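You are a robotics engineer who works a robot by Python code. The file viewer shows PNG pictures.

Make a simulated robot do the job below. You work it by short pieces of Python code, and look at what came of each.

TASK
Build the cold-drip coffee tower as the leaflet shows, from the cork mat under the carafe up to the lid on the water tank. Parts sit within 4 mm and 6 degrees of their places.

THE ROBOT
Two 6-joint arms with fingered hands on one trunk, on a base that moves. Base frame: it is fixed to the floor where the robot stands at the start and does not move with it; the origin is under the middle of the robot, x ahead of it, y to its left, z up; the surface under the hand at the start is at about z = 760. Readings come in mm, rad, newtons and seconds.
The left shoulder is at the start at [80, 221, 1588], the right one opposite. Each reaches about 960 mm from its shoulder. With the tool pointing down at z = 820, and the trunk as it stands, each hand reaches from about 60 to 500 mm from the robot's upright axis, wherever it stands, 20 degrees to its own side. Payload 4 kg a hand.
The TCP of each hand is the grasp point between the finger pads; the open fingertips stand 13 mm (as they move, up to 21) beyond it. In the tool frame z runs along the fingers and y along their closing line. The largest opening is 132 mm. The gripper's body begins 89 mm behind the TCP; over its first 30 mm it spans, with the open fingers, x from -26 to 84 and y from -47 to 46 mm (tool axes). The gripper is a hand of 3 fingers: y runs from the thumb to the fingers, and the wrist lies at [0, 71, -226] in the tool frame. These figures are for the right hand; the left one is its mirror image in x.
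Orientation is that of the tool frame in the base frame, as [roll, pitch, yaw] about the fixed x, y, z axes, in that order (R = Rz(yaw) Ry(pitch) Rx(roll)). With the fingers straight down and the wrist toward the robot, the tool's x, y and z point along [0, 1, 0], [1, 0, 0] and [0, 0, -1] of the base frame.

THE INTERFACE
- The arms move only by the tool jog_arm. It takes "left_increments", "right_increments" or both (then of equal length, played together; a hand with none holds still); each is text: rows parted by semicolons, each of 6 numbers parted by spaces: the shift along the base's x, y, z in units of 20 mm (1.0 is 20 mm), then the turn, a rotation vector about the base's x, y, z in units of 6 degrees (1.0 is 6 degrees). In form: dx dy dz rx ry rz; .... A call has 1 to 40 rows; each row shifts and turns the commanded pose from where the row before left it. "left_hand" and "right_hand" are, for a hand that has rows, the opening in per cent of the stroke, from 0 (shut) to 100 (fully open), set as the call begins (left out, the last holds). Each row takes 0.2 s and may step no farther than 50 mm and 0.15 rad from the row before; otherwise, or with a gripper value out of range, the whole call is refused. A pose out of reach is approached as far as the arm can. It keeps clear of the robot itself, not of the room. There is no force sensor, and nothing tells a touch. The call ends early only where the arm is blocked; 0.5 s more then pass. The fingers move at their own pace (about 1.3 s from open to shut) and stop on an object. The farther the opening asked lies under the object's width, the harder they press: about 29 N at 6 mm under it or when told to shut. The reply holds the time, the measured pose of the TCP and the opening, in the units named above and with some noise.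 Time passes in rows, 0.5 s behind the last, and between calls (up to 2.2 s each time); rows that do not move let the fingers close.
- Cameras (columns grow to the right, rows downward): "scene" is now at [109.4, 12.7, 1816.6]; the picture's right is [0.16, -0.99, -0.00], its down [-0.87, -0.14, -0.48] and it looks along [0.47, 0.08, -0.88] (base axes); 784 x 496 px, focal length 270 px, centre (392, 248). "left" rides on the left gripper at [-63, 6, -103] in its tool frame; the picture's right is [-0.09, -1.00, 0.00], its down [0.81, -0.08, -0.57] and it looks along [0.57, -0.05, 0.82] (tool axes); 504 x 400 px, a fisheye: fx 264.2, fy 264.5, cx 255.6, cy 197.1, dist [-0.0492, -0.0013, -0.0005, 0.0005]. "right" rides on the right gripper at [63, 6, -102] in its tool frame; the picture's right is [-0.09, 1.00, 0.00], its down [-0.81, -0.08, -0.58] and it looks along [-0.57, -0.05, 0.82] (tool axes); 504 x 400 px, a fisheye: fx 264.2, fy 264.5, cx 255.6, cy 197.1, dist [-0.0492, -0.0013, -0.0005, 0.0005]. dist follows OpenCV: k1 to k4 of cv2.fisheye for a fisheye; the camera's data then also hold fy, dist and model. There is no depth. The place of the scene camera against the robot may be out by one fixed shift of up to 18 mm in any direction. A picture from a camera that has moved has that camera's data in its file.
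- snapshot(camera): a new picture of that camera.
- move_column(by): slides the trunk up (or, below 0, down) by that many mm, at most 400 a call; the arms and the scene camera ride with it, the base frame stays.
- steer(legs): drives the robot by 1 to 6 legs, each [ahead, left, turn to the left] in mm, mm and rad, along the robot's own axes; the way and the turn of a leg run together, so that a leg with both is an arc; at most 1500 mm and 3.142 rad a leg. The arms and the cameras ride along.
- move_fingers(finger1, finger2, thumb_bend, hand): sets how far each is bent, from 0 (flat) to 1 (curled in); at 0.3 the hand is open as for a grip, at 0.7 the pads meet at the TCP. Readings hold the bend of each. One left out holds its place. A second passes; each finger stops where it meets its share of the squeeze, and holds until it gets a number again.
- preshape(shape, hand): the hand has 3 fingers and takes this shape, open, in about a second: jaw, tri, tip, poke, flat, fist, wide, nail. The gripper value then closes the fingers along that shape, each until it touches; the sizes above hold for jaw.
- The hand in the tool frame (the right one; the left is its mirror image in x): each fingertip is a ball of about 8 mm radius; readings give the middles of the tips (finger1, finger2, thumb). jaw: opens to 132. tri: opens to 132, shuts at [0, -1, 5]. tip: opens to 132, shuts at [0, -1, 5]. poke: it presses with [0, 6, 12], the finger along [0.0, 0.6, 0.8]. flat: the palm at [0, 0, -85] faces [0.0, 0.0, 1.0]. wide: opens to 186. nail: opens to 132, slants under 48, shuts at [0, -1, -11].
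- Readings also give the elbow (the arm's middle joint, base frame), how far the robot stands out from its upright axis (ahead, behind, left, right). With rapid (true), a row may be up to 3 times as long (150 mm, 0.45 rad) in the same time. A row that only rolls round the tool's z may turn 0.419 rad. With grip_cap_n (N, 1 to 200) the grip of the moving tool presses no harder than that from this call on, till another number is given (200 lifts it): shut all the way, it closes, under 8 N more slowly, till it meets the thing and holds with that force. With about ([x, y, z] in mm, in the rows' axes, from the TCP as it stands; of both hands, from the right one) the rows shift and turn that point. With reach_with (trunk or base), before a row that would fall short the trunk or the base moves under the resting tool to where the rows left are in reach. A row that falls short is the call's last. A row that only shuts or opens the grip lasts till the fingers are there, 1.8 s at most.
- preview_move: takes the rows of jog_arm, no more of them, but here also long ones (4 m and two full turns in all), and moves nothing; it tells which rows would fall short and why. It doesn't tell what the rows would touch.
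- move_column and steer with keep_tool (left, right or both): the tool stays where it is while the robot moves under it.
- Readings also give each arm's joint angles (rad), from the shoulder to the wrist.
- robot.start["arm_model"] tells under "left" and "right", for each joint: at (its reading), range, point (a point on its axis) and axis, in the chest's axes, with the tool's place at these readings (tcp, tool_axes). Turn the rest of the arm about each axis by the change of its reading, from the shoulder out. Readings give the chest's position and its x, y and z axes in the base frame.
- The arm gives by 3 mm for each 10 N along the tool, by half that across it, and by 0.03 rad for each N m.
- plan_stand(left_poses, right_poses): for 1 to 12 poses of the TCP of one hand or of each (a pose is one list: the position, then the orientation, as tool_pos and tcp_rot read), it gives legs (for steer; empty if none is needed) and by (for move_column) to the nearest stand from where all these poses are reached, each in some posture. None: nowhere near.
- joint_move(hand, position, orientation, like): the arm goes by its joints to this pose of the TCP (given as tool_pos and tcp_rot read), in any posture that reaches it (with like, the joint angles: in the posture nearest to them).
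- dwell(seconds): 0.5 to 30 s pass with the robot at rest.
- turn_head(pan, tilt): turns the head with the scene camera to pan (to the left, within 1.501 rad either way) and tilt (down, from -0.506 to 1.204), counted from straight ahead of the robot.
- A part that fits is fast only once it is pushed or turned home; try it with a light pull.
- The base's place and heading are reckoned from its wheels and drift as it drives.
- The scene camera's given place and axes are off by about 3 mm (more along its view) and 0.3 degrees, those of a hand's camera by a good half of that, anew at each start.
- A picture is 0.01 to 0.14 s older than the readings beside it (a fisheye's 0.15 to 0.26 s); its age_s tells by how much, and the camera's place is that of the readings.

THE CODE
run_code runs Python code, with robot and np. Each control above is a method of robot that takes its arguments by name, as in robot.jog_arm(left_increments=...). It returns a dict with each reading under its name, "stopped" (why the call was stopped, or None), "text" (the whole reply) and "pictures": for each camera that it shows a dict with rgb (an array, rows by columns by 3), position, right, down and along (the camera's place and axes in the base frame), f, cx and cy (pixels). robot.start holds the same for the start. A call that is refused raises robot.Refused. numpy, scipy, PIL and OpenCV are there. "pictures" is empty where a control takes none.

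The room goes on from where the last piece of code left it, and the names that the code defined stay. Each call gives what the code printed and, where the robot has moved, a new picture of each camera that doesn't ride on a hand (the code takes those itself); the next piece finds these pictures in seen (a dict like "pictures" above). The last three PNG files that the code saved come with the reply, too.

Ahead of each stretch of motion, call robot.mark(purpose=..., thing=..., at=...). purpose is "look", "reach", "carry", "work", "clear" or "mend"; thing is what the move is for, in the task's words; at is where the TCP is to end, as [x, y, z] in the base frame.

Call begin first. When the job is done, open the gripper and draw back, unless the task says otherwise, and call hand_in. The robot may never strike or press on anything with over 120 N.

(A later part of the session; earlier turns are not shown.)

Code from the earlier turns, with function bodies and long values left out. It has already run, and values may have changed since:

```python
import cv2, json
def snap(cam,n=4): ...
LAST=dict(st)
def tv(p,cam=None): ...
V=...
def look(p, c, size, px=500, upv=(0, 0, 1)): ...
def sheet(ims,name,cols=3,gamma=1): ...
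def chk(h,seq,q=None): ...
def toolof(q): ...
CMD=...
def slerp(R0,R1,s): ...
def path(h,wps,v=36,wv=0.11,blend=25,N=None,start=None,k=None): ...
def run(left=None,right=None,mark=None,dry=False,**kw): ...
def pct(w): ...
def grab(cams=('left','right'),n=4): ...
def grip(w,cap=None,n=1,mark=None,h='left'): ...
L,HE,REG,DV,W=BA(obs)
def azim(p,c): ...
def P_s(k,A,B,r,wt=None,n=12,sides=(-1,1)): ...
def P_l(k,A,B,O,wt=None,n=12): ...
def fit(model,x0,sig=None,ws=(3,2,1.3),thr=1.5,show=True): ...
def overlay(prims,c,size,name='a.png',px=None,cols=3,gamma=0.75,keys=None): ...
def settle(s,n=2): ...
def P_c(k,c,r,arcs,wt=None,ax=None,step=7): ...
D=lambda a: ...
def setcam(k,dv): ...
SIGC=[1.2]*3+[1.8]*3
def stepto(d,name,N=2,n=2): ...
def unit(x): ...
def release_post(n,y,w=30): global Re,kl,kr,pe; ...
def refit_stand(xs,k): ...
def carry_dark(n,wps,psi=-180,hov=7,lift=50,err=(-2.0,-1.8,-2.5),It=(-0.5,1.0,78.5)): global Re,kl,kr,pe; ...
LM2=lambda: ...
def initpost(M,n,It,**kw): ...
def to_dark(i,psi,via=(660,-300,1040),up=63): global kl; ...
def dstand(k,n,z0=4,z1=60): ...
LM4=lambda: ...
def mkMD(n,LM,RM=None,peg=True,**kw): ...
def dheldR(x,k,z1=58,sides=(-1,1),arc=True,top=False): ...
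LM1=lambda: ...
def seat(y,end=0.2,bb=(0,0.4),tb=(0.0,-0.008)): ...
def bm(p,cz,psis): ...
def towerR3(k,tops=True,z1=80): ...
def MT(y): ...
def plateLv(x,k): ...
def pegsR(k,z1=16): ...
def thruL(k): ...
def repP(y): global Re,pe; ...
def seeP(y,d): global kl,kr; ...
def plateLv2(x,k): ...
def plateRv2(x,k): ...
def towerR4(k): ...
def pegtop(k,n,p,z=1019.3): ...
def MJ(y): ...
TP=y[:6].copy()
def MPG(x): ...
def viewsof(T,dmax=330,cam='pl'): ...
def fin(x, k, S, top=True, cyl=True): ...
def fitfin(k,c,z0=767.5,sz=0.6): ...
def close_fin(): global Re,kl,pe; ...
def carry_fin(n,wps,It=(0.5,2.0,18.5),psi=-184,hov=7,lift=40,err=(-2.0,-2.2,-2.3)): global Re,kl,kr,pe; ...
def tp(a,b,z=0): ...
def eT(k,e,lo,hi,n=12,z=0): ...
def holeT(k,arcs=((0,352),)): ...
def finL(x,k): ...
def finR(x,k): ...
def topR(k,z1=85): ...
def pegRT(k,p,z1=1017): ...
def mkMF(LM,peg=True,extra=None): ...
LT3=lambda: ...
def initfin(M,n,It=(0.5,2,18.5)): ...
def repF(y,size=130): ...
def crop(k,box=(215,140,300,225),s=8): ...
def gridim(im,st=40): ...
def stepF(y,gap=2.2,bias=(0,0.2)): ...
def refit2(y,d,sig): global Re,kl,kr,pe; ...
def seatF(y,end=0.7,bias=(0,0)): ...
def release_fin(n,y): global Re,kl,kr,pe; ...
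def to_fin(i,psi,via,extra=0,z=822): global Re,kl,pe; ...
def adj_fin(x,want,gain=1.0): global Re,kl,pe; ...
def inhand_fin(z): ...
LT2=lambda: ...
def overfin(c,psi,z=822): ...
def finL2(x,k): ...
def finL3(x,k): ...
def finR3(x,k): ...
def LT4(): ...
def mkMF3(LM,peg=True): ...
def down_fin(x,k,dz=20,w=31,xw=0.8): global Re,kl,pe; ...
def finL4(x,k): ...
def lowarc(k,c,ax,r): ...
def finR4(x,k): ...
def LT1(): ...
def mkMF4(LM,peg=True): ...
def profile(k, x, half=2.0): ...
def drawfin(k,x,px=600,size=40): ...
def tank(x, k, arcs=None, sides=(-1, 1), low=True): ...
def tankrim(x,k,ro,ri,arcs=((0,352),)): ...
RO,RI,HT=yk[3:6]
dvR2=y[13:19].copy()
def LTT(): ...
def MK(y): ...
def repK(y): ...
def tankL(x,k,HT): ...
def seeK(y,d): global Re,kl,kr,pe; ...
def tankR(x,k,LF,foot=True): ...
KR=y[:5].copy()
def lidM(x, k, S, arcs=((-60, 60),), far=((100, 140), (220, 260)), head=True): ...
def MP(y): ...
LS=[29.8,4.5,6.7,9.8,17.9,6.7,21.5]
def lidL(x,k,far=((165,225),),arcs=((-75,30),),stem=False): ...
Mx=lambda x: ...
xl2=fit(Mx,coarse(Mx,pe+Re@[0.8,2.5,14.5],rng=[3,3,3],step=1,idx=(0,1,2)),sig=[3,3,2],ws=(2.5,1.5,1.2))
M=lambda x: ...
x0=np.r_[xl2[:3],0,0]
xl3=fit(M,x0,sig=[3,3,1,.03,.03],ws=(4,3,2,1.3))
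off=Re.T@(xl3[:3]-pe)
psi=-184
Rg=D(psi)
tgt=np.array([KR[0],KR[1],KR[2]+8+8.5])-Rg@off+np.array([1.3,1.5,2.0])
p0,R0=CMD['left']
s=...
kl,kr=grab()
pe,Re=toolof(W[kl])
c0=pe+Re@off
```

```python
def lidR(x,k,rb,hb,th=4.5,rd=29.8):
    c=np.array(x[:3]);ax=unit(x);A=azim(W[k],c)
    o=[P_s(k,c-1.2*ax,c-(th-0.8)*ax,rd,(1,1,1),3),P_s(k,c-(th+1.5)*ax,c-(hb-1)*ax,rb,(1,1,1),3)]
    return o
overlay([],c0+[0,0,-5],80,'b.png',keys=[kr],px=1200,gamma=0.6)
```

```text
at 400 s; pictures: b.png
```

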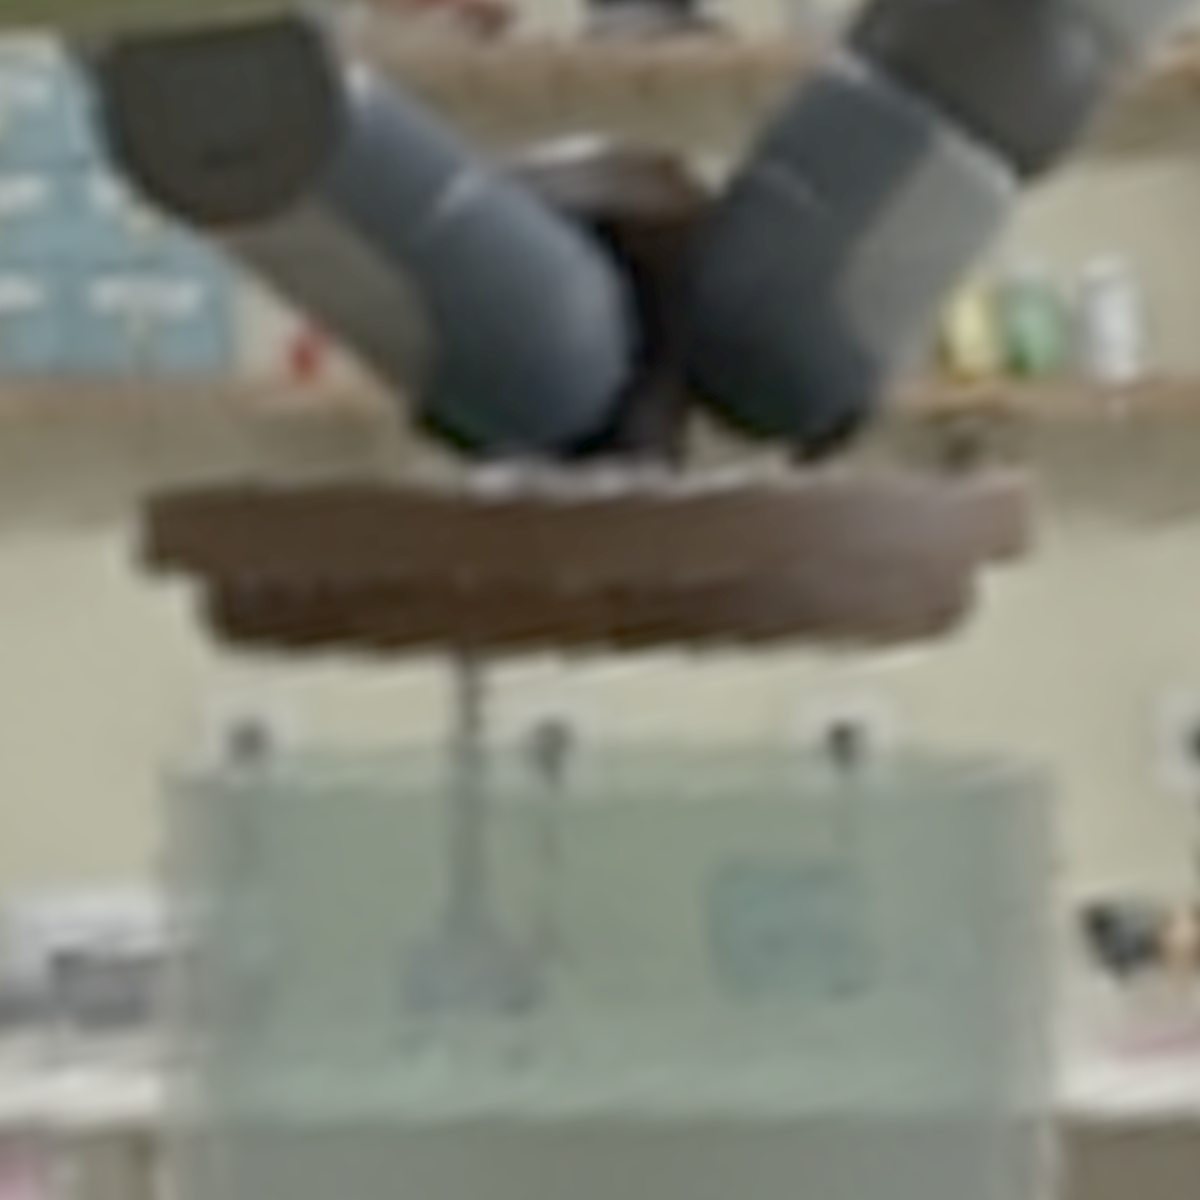

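```python
def lidR(x,k,rb=25.9,hb=10.8,th=5.7,rd=29.7):
    c=np.array(x[:3]);ax=unit(x);A=azim(W[k],c)
    return [P_s(k,c-1.5*ax,c-(th-1.5)*ax,rd,(1,1,1),3),P_s(k,c-(th+1.3)*ax,c-(th+3)*ax,rb,(1,1,1),3),
            P_l(k,c-hb*ax-21*np.array([1,0,-x[3]]),c-hb*ax+21*np.array([1,0,-x[3]]),-ax,(1,1,1),12),
            P_l(k,c+np.array([1,0,-x[3]])*-28,c+np.array([1,0,-x[3]])*-20,ax,(1,1,1),4),P_l(k,c+np.array([1,0,-x[3]])*19,c+np.array([1,0,-x[3]])*28,ax,(1,1,1),4)]
def M(y):
    setcam(kl,y[7:13]);setcam(kr,y[13:19])
    t=np.array([y[5],y[6],KR[2]])
    A=azim(W[kl],t)
    return lidL(y[:5],kl,far=((160,200),),arcs=((-62,35),))+LTT()+[P_c(kl,t,RO,[(A-35,A+35)],(-1,-1,-1))]+lidR(y[:5],kr)+[P_s(kr,t-[0,0,3],t-[0,0,20],RO,(1,1,1),8)]+topR(kr)
y0=np.r_[c0+[-1,0,1.5],0,0,KR[:2],np.zeros(6),dvR2]
sg=np.r_[3,3,3,.05,.05,.5,.5,SIGC,2,2,2,3,3,3]
y=fit(M,y0,sig=sg,ws=(3.5,2.5,1.5,1.3));P_=M(y);pe,Re=toolof(W[kl])
print('lid-tank',y[:2]-y[5:7],'z',y[2],'tilt deg',np.degrees(y[3:5]),'in tool',Re.T@(y[:3]-pe),'tool z',Re[:,2])
overlay(P_,y[:3]+[0,0,-5],100,'b.png')
overlay(P_,y[:3]+[0,0,-40],260,'a.png')
```

```text
[ 550.801 -463.451 1101.103   -0.01    -0.005  552.363 -464.011    0.302    1.613    1.348   -2.038    1.616   -0.996   -0.817    0.703    2.842   -4.973    0.042   -3.655] sd [0.18 0.28 0.2  0.01 0.   0.19 0.25 0.37 0.59 0.28 2.75 1.69 1.64 0.66 0.32 0.29 1.54 1.19 2.7 ] res 0.23(4) 0.13(11) 0.55(7) -0.66(6) -0.02(14) -0.11(7) -0.22(8) 0.07(10) 0.23(6) 0.08(6) 0.01(12) -0.64(4) 0.25(4) 0.94(14) -0.34(14) 0.75(8) 0.27(4) 0.13(4) 0.00(9) 0.26(4) 0.19(4) 0.01(21) 0.01(7) 0.12(27) -0.02(8)
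lid-tank [-1.56  0.56] z 1101.10340369432 tilt deg [-0.54 -0.29] in tool [ 0.26  2.35 13.62] tool z [-0.  0. -1.]
at 400 s; pictures: b.png, a.png
```

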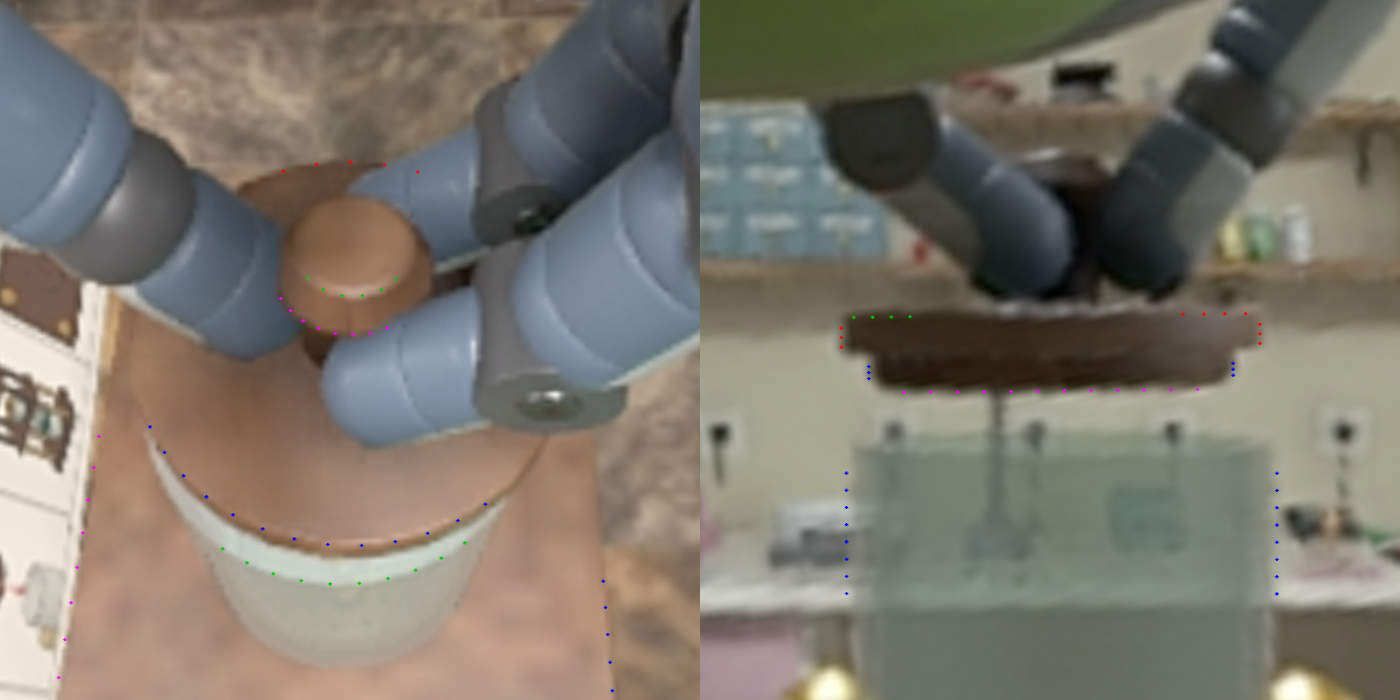

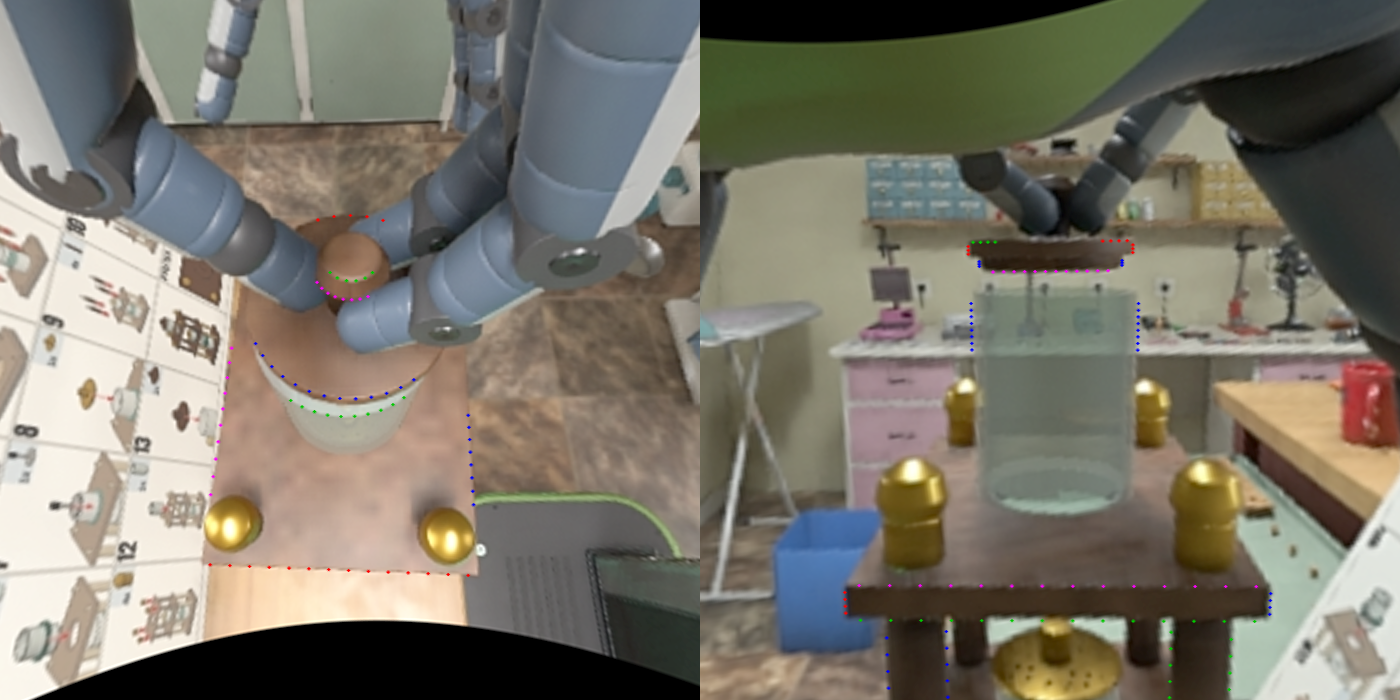

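```python
d=np.array([1.5,-0.2,-6.3])
stepto(d,'lid',N=2,n=2)
y=refit2(y,d,sg);P_=M(y)
print('lid-tank',y[:2]-y[5:7],'z',y[2],'tilt deg',np.degrees(y[3:5]),'in tool',Re.T@(y[:3]-pe),y[5:])
overlay(P_,y[:3]+[0,0,-5],100,'b.png')
overlay([],np.r_[KR[:2],1090],80,'a.png',keys=[kr],px=1200,gamma=0.6)
```

```text
left t=400.7 cmd [ 556.3 -462.8 1108.9] meas-cmd [-1.6 -2.4 -1.2] rot [ 1.  -0.7  7. ] w 6.1 cz 1544.5
['pl157', 'pr157']
lid-tank [-0.02  0.09] z 1094.022518448368 tilt deg [-1.69 -0.01] in tool [ 0.28  2.2  13.74] [ 552.32 -463.93   -0.45    1.25    1.56   -4.89    0.48   -4.45   -0.76    0.65    2.87   -5.27    0.11   -3.64]
at 401 s; pictures: scene, b.png, a.png
```

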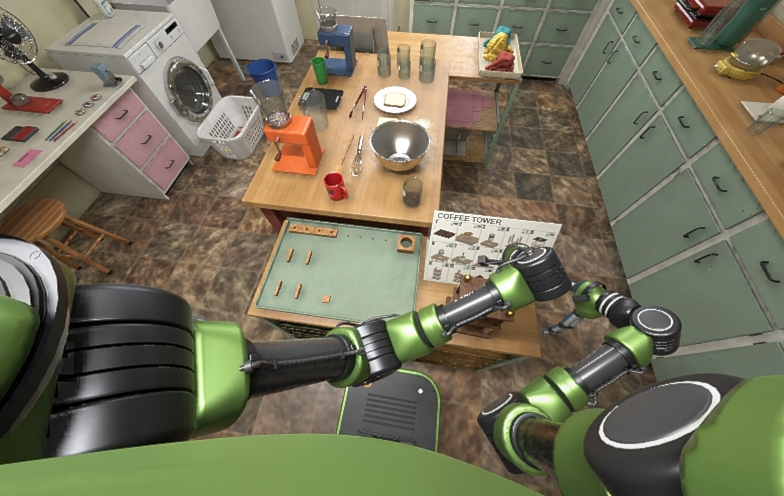

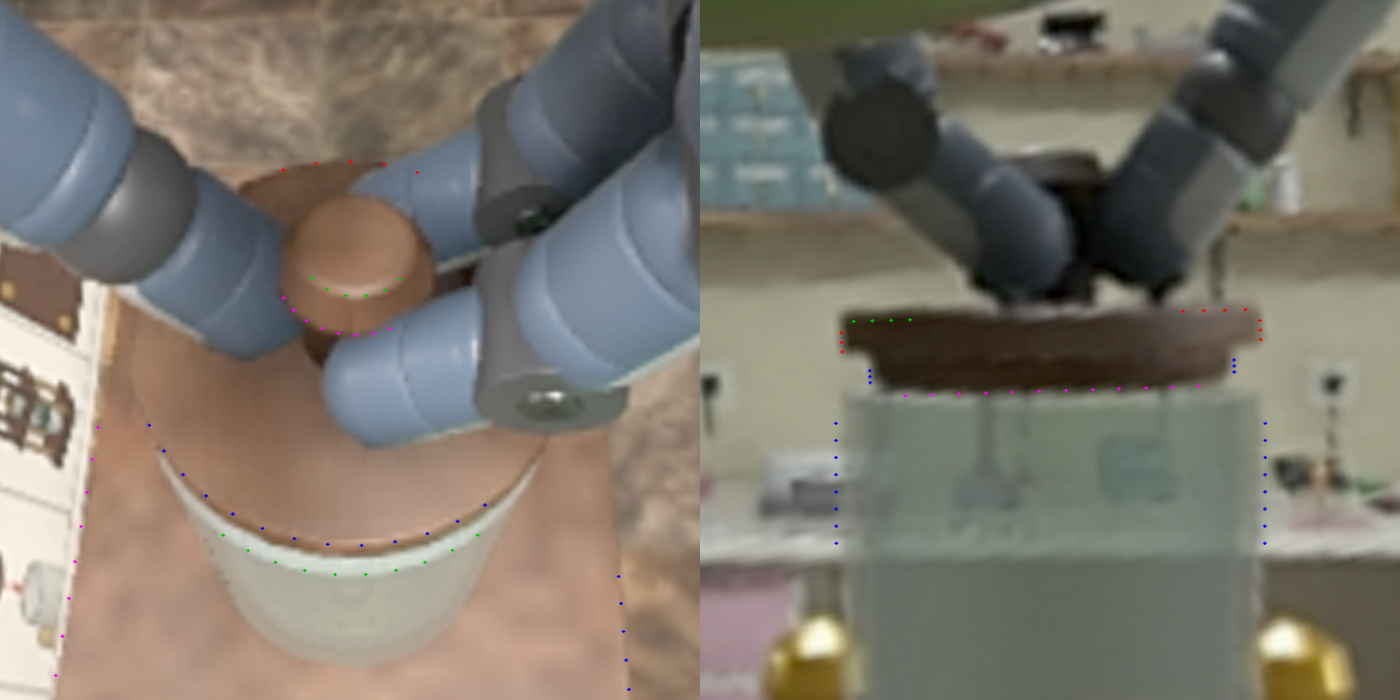

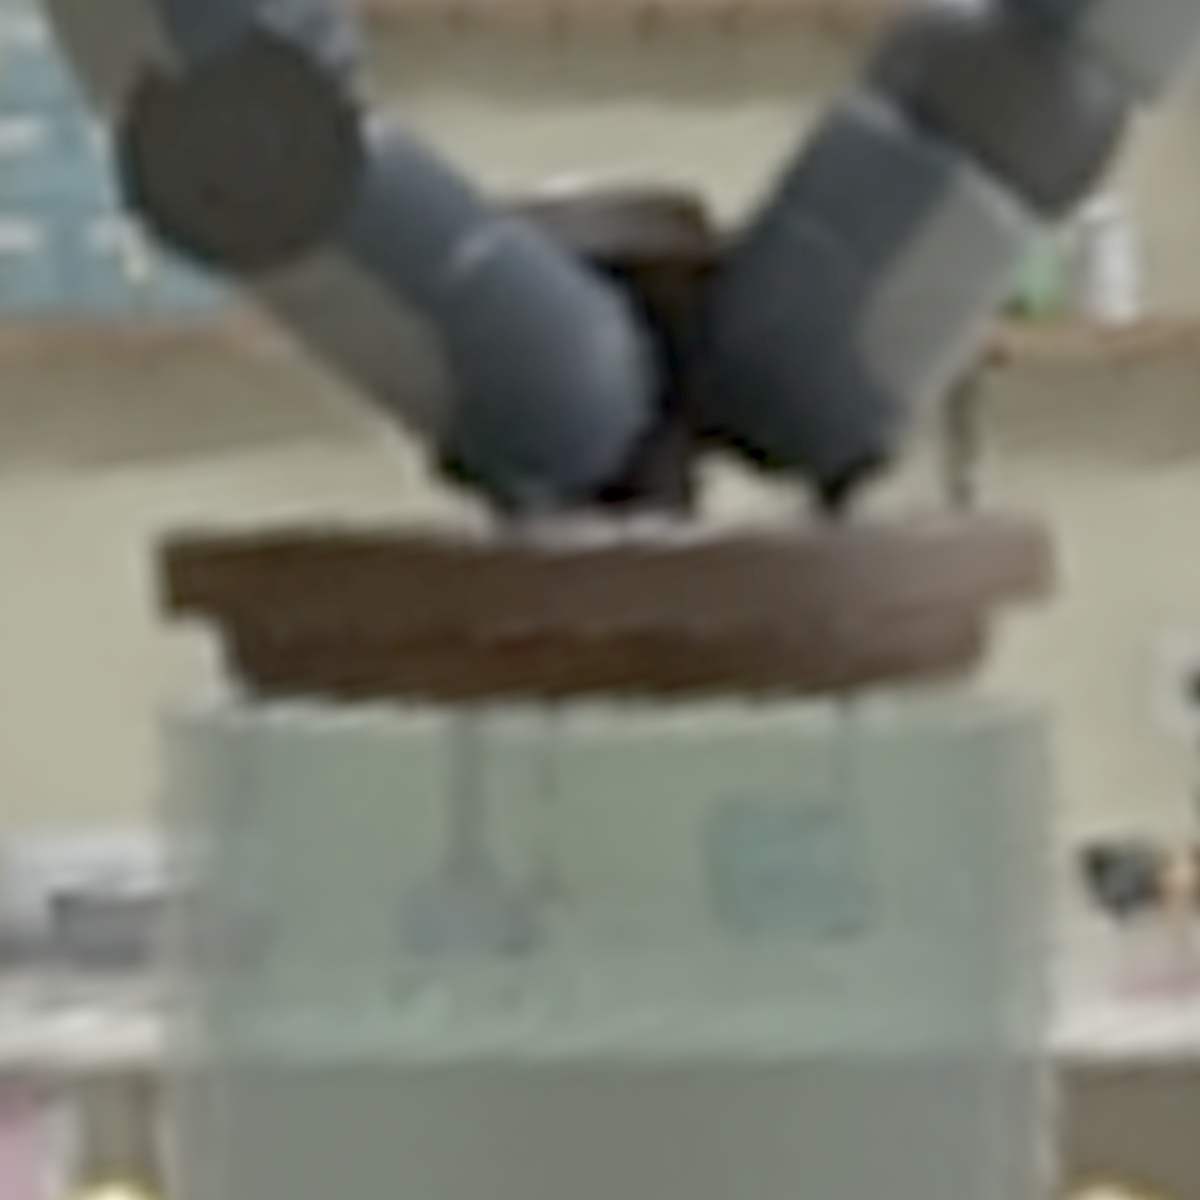

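```python
p0,R0=CMD['left'];d=np.array([0,0,-11.0])
run(settle(path('left',[(p0+d,R0)],N=4),2),mark=('work','lid'))
print(LAST['left_fingertips'])
y=refit2(y,np.array([0,0,-6.5]),sg);P_=M(y)
print('lid-tank',y[:2]-y[5:7],'z',y[2],'tilt deg',np.degrees(y[3:5]),'in tool',Re.T@(y[:3]-pe),y[5:],pe)
overlay(P_,y[:3]+[0,0,-5],100,'b.png')
overlay([],np.r_[KR[:2],1090],80,'a.png',keys=[kr],px=1200,gamma=0.6)
```

```text
left t=402.0 cmd [ 556.3 -462.8 1097.9] meas-cmd [-0.8 -2.1  2.7] rot [-1.1 -1.5  5. ] w 6.6 cz 1544.4
[[-12.4, 8.1, 4.0], [11.9, 8.3, 4.5], [-0.4, -10.1, 3.3]]
['pl158', 'pr158']
lid-tank [ 0.01 -0.52] z 1087.1065210822926 tilt deg [-0.66  0.17] in tool [ 0.46  2.28 13.59] [ 552.58 -463.65   -0.09   -0.06   -0.82   -0.34    0.04   -1.85   -1.05    1.      3.31   -5.88    0.05   -4.  ] [ 554.88 -463.84 1100.7 ]
at 402 s; pictures: scene, b.png, a.png
```

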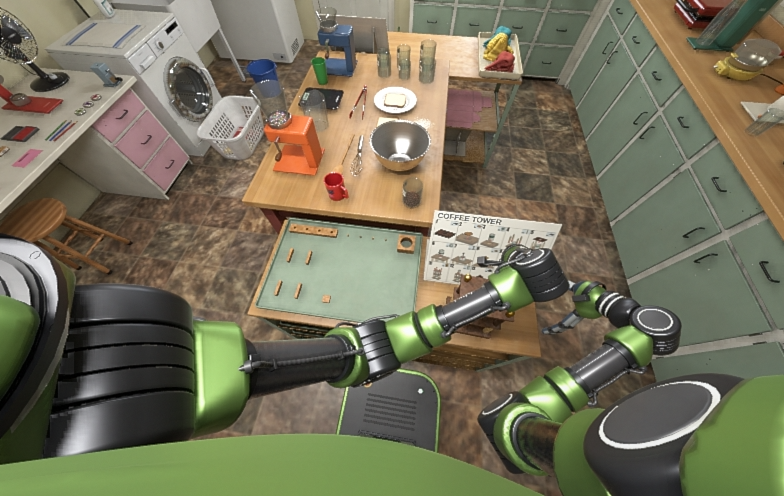

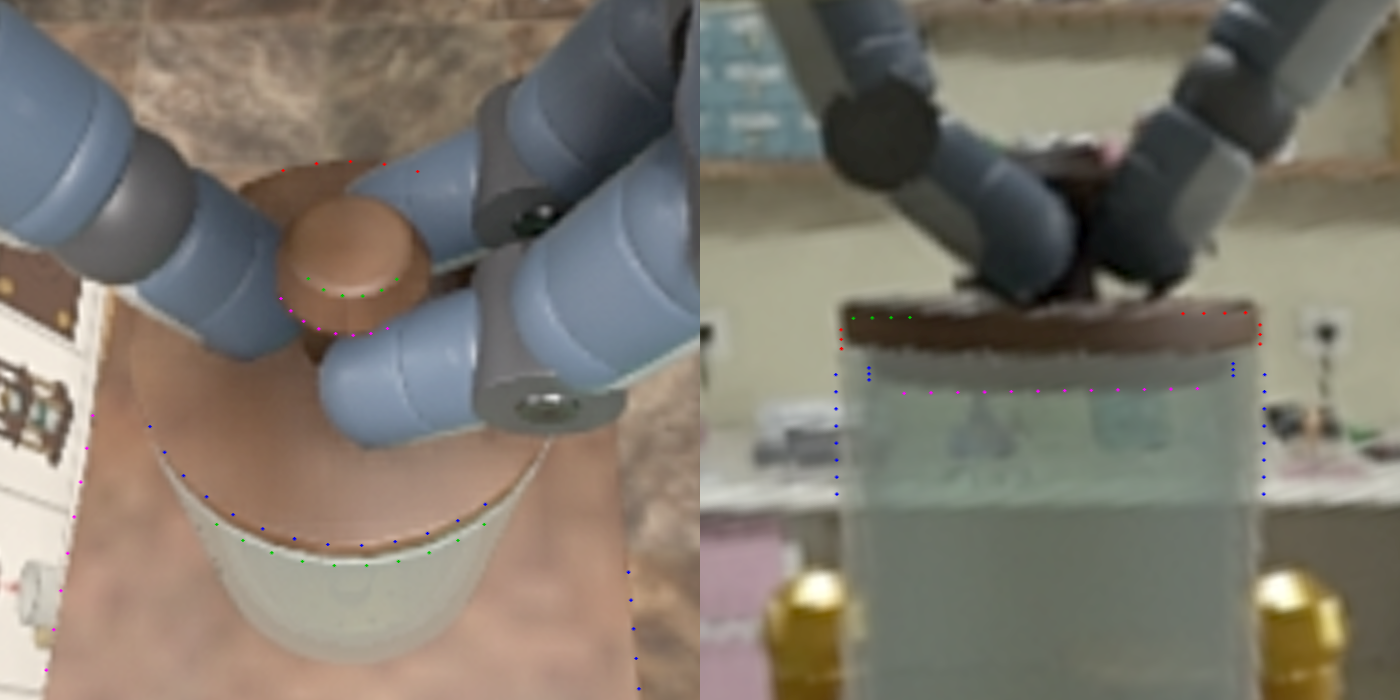

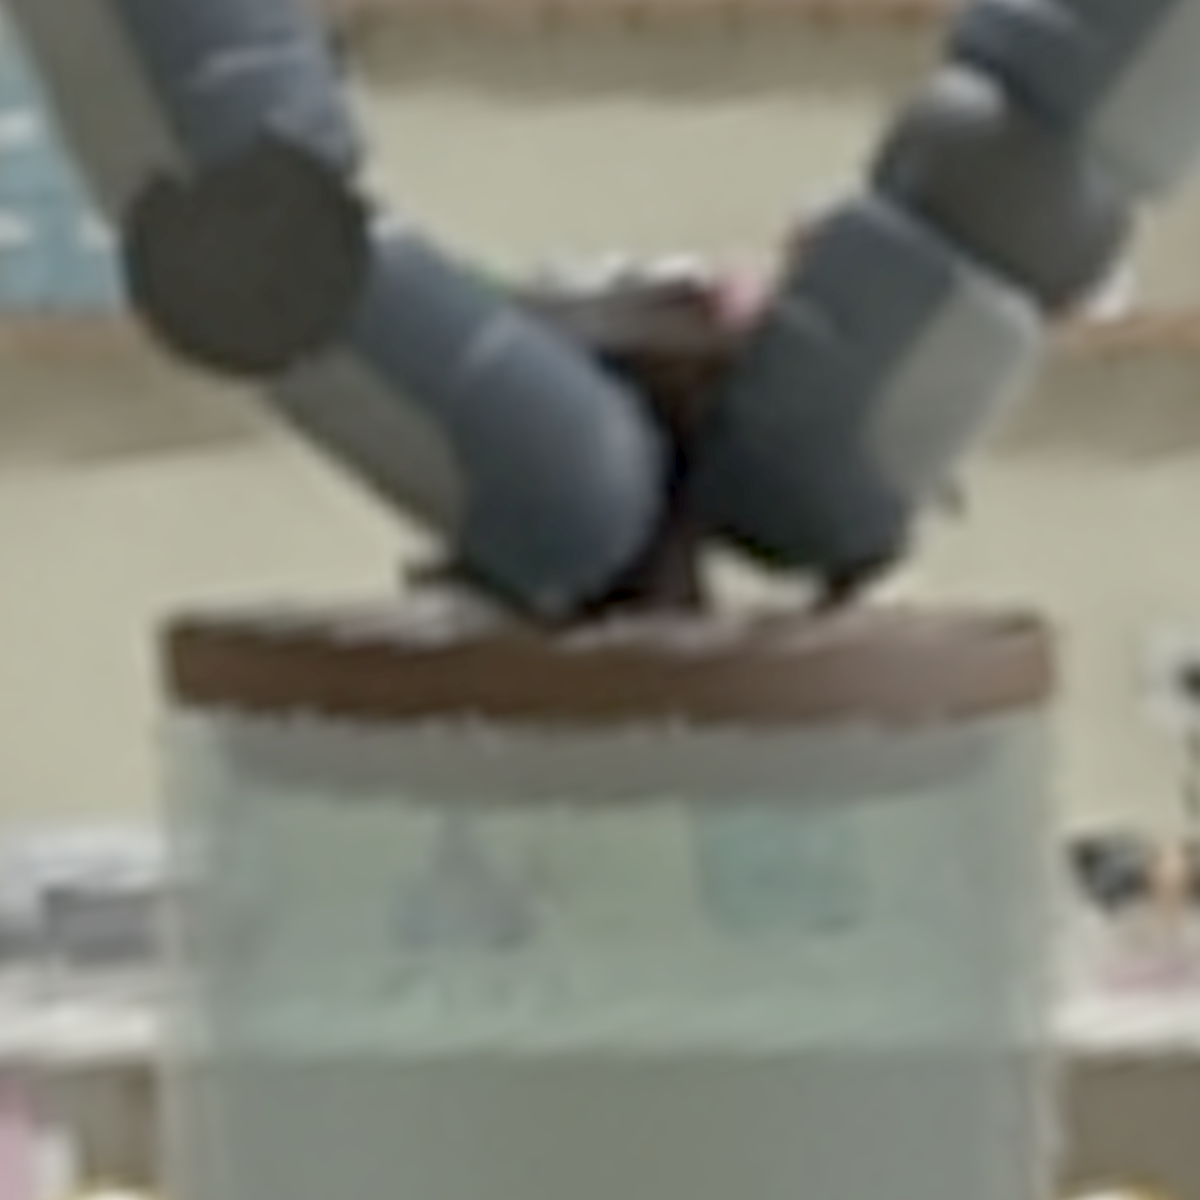

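```python
p0,R0=CMD['left'];pr,Rr=CMD['right']
sl=[(p0+[0,0,2.5],R0),(p0+[0,0,5],R0),(p0+[0,0,6],R0)]
sl+=path('left',[(p0+[0,0,50],R0),((510,-300,1150),D(-170))],start=sl[-1],v=34,blend=15)
sr=[(pr,Rr)]*3+path('right',[(pr+[-30,-80,-10],Rr)],N=len(sl)-3)
for (p,R),(q,_) in zip(sl,sr): print(np.round(p,1),np.round(q,1))
run(settle(sl,1),settle(sr,1),dry=True)
sheet([V[kr]['rgb']],'a.png',1)
```

```text
[ 556.3 -462.8 1100.4] [ 548.8 -619.2 1033.6]
[ 556.3 -462.8 1102.9] [ 548.8 -619.2 1033.6]
[ 556.3 -462.8 1103.9] [ 548.8 -619.2 1033.6]
[ 556.3 -462.8 1110.2] [ 547.9 -621.6 1033.3]
[ 556.3 -462.8 1126.3] [ 545.6 -627.6 1032.6]
[ 554.6 -456.8 1145.9] [ 542.  -637.3 1031.4]
[ 547.2 -430.7 1148.3] [ 537.9 -648.2 1030. ]
[ 539.2 -402.6 1148.7] [ 533.8 -659.2 1028.6]
[ 531.2 -374.5 1149. ] [ 529.7 -670.1 1027.3]
[ 523.2 -346.4 1149.4] [ 525.6 -681.1 1025.9]
[ 516.1 -321.5 1149.7] [ 521.9 -690.8 1024.7]
[ 511.7 -306.1 1149.9] [ 519.7 -696.8 1023.9]
[ 510. -300. 1150.] [ 518.8 -699.2 1023.6]
left rows 14 max step 29.2 mm 0.042 rad min margin 0.14 q end [-0.95  0.13  2.16 -0.65 -1.87 -2.35]
right rows 14 max step 11.8 mm 0.000 rad min margin 0.30 q end [ 1.06  0.07  1.72  0.99 -1.71  2.27]
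every row is in reach
left fingertips at the last pose, as now bent (base frame): [[571.0, -90.0, 1144.0], [584.0, -110.0, 1144.0], [593.0, -90.0, 1145.0]]
right fingertips at the last pose, as now bent (base frame): [[679.0, -505.0, 999.0], [667.0, -486.0, 1009.0], [801.0, -425.0, 1034.0]]
at 402 s; pictures: scene, a.png
```

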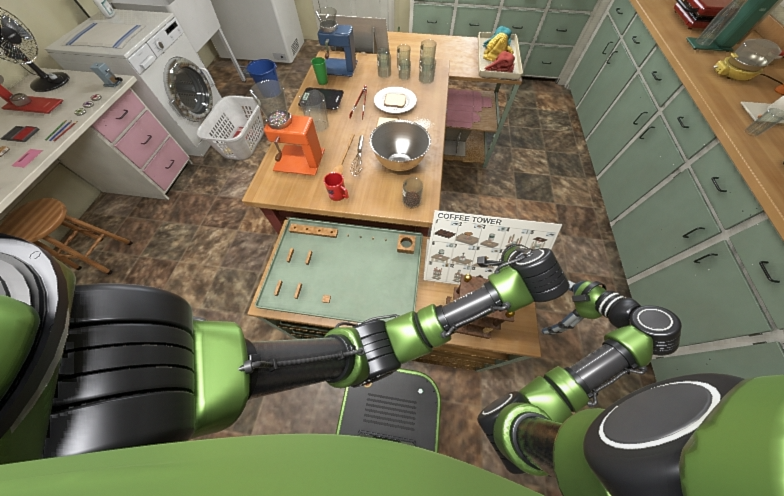

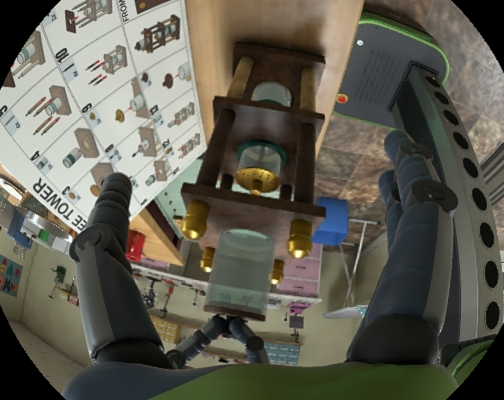

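```python
sl=[(p0+[0,0,3.5],R0),(p0+[0,0,5.5],R0),(p0+[0,0,7],R0)]
sl+=path('left',[(p0+[0,0,52],R0),((556,-380,1150),D(-178)),((550,-260,1100),D(-170))],start=sl[-1],v=34,blend=14)
sr=[(pr,Rr)]*3+path('right',[(pr+[-30,-80,-10],Rr)],N=len(sl)-3)
print(chk('left',sl)[0].min());print([np.round(p,0).tolist() for p,R in sl])
r=run(settle(sl,2),settle(sr,2),mark=('clear','lid'),left_hand=pct(42))
kl,kr=grab()
c=np.array([553,-464,940.])
ims=[look(W[k],c,420,800)[0] for k in (kl,kr)]
sheet([(255*(im/255.)**0.75).astype(np.uint8) for im in ims],'a.png',2)
```

```text
0.2630248740429295
[[556.0, -463.0, 1101.0], [556.0, -463.0, 1103.0], [556.0, -463.0, 1105.0], [556.0, -463.0, 1112.0], [556.0, -463.0, 1129.0], [556.0, -455.0, 1149.0], [556.0, -425.0, 1150.0], [556.0, -394.0, 1150.0], [555.0, -364.0, 1143.0], [554.0, -336.0, 1132.0], [552.0, -307.0, 1120.0], [551.0, -282.0, 1109.0], [550.0, -266.0, 1103.0], [550.0, -260.0, 1100.0]]
left t=406.0 cmd [ 550. -260. 1100.] meas-cmd [ 0.8 -0.8 -2.1] rot [0.4 3.7 2.7] w 44.8 cz 1544.6
right t=406.0 cmd [ 518.8 -699.2 1023.6] meas-cmd [-1.5 -0.8 -0.1] rot [ 5.  -1.4 -3.7] w 132.0 cz 1544.6
['pl159', 'pr159']
at 406 s; pictures: scene, a.png
```

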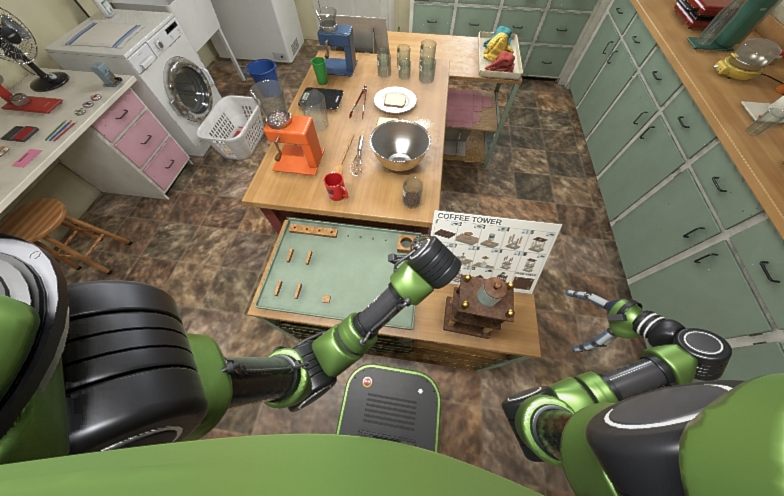

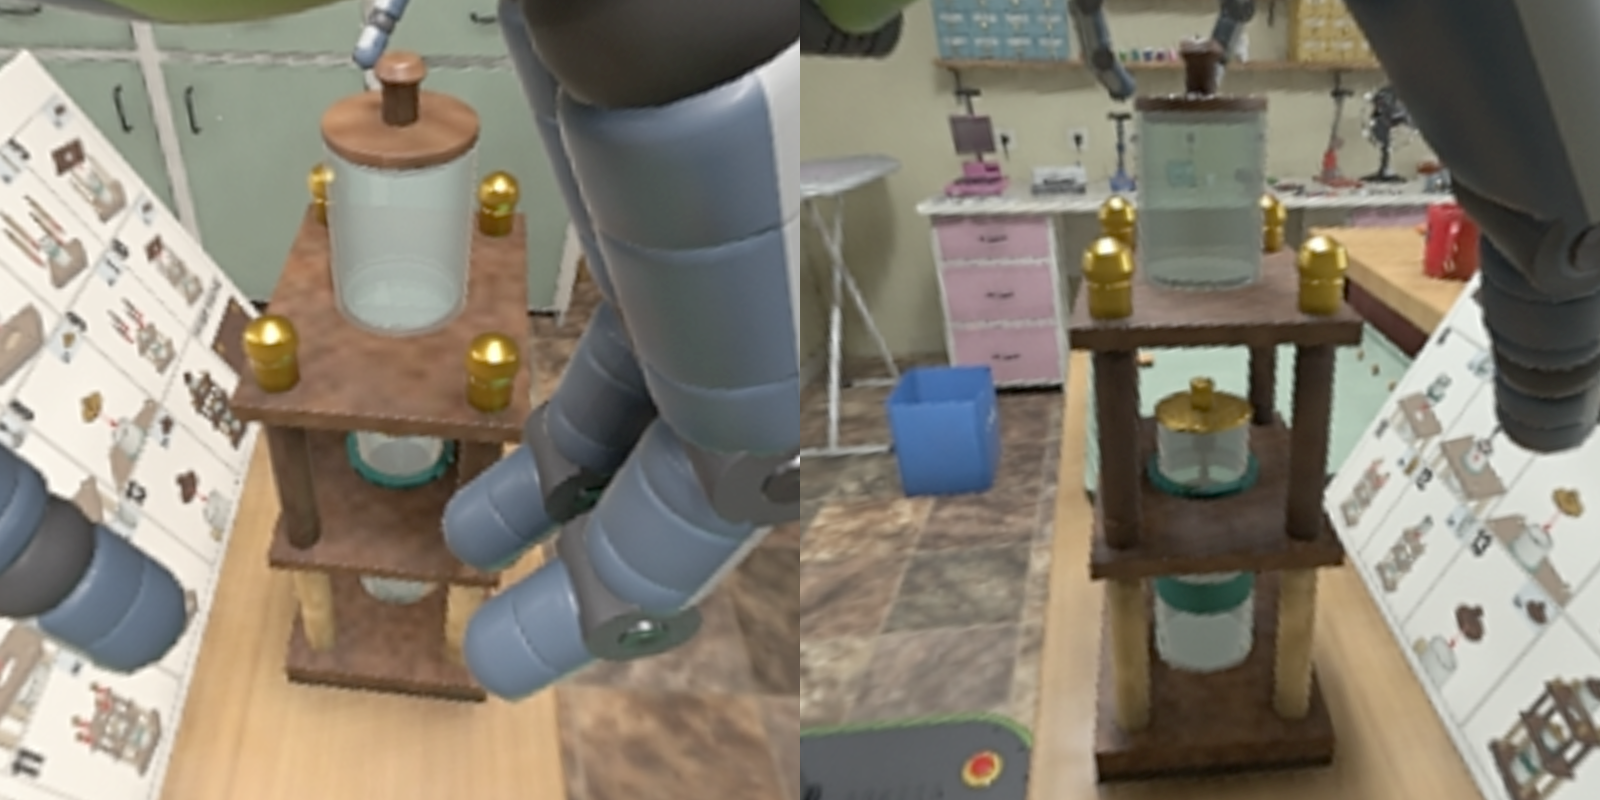

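```python
def M(y):
    setcam(kl,y[7:13]);setcam(kr,y[13:19])
    t=np.array([y[5],y[6],KR[2]]);c=y[:3];ax=unit(y);A=azim(W[kl],c)
    return [P_c(kl,c,29.8,[(A+100,A+150),(A+210,A+260)],(-1,1,1),ax),P_c(kl,c-5.7*ax,29.8,[(A-60,A+60)],(1,1,1),ax),P_s(kl,t-[0,0,8],t-[0,0,40],30.0,None,8)]+[eT(kl,'l',-54,54,14),eT(kl,'f',-40,30,8),eT(kl,'b',-50,30,10)]+lidR(y[:5],kr)[:1]+[P_s(kr,t-[0,0,8],t-[0,0,30],30.0,None,8)]+topR(kr)
y0=np.r_[552.5,-464.2,1087.5,0,0,KR[:2],np.zeros(6),dvR2]
y=fit(M,y0,sig=np.r_[3,3,3,.05,.05,2,2,2,2,2,3,3,3,2,2,2,3,3,3],ws=(3.5,2.5,1.5,1.3));P_=M(y)
print('lid-tank',y[:2]-y[5:7],'lid-plate',y[:2]-np.array(TP[:2]),'z',y[2],'tilt',np.degrees(y[3:5]))
overlay(P_,np.array([552.5,-464,1060]),170,'a.png')
sc=tv(snap('scene',4),'scene')
im=sc['rgb'];crop=cv2.resize(np.clip(im[195:365,240:575],0,255).astype(np.uint8),None,fx=4.4,fy=4.4,interpolation=cv2.INTER_CUBIC)
sheet([crop],'b.png',1)
ims=[look(W[kr],np.array([553,-464,930.]),130,700)[0],look(W[kr],np.array([553,-464,820.]),170,700)[0]]
sheet([(255*(im/255.)**0.7).astype(np.uint8) for im in ims],'c.png',2)
```

```text
[ 552.521 -464.853 1088.417    0.001   -0.005  552.32  -462.753   -1.261    0.291   -0.553   -0.569   -2.577    1.318   -0.262   -0.871    4.187   -5.612    2.038    1.121] sd [0.23 1.09 0.58 0.01 0.01 0.18 0.77 0.91 0.53 0.87 2.8  2.46 2.45 0.74 0.5  0.55 2.22 1.25 2.35] res 0.02(14) 0.04(17) -0.03(14) -0.03(14) -0.07(7) -0.00(8) 0.14(6) -0.06(16) -0.10(14) 0.33(9) -0.06(4) 0.15(4) 0.19(11) -0.03(4) 0.16(4) -0.21(18) -0.14(7) 0.03(19) -0.10(8)
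lid-tank [ 0.2 -2.1] lid-plate [-0.38 -0.92] z 1088.4170807358257 tilt [ 0.06 -0.27]
at 406 s; pictures: a.png, b.png, c.png
```

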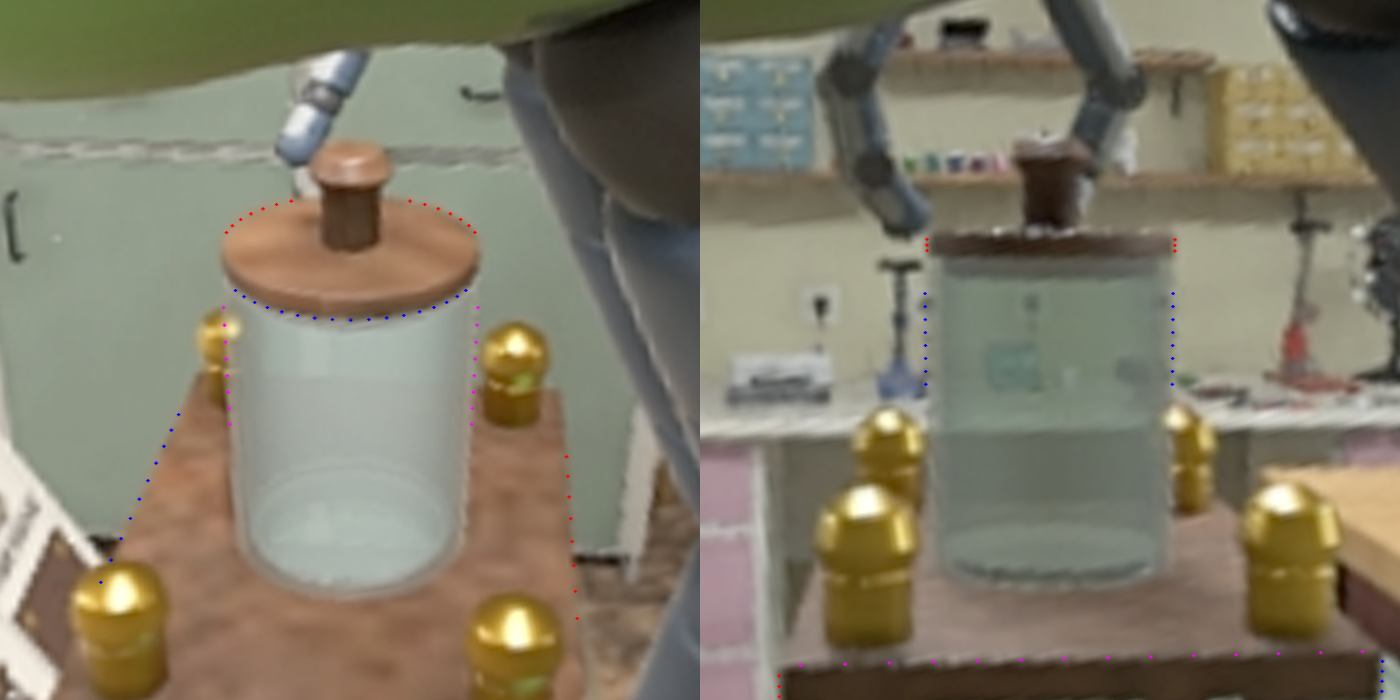

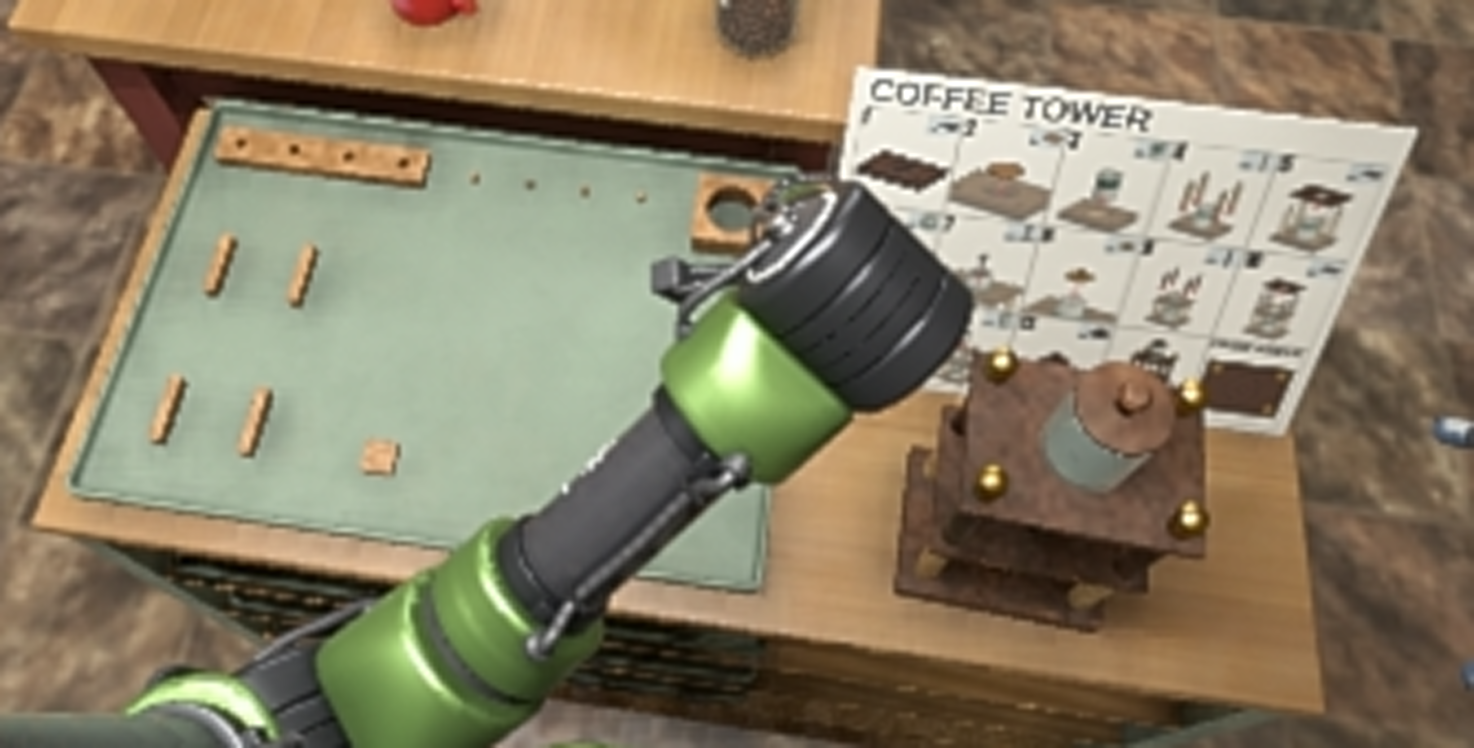

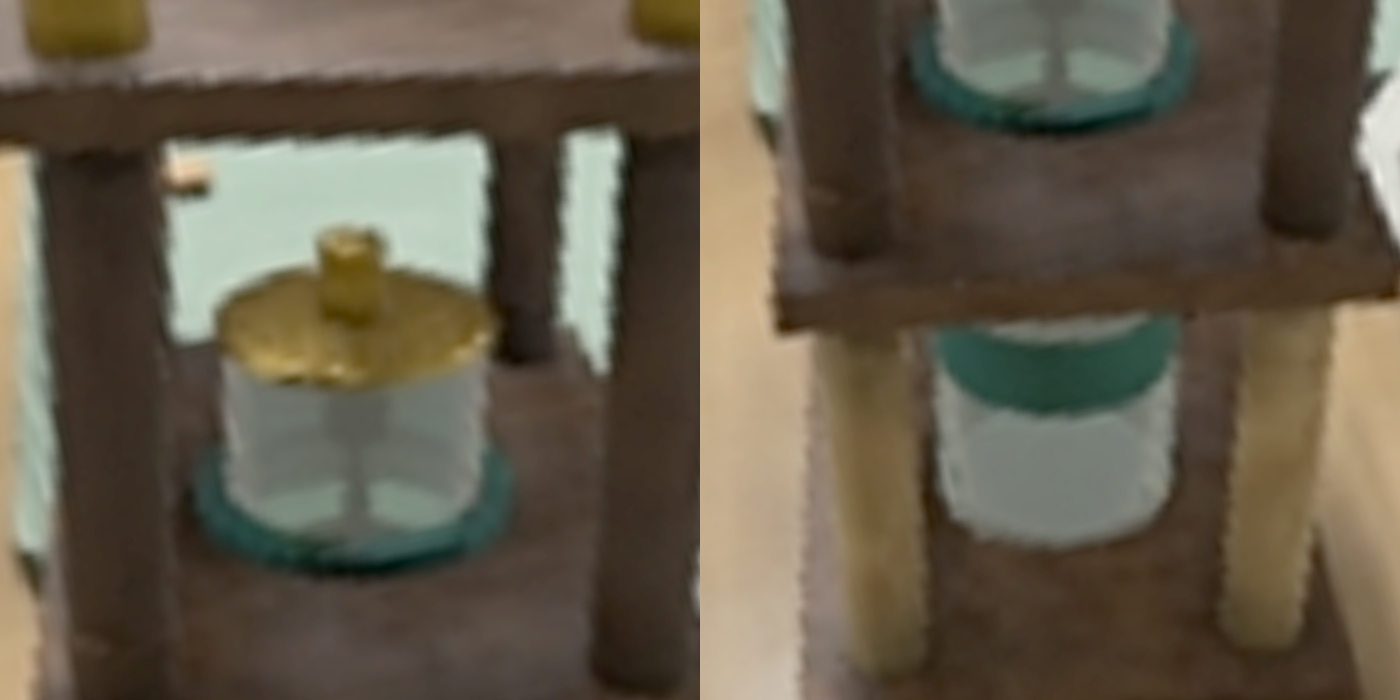

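Request:
hand_in()

```text
Handed in.
```

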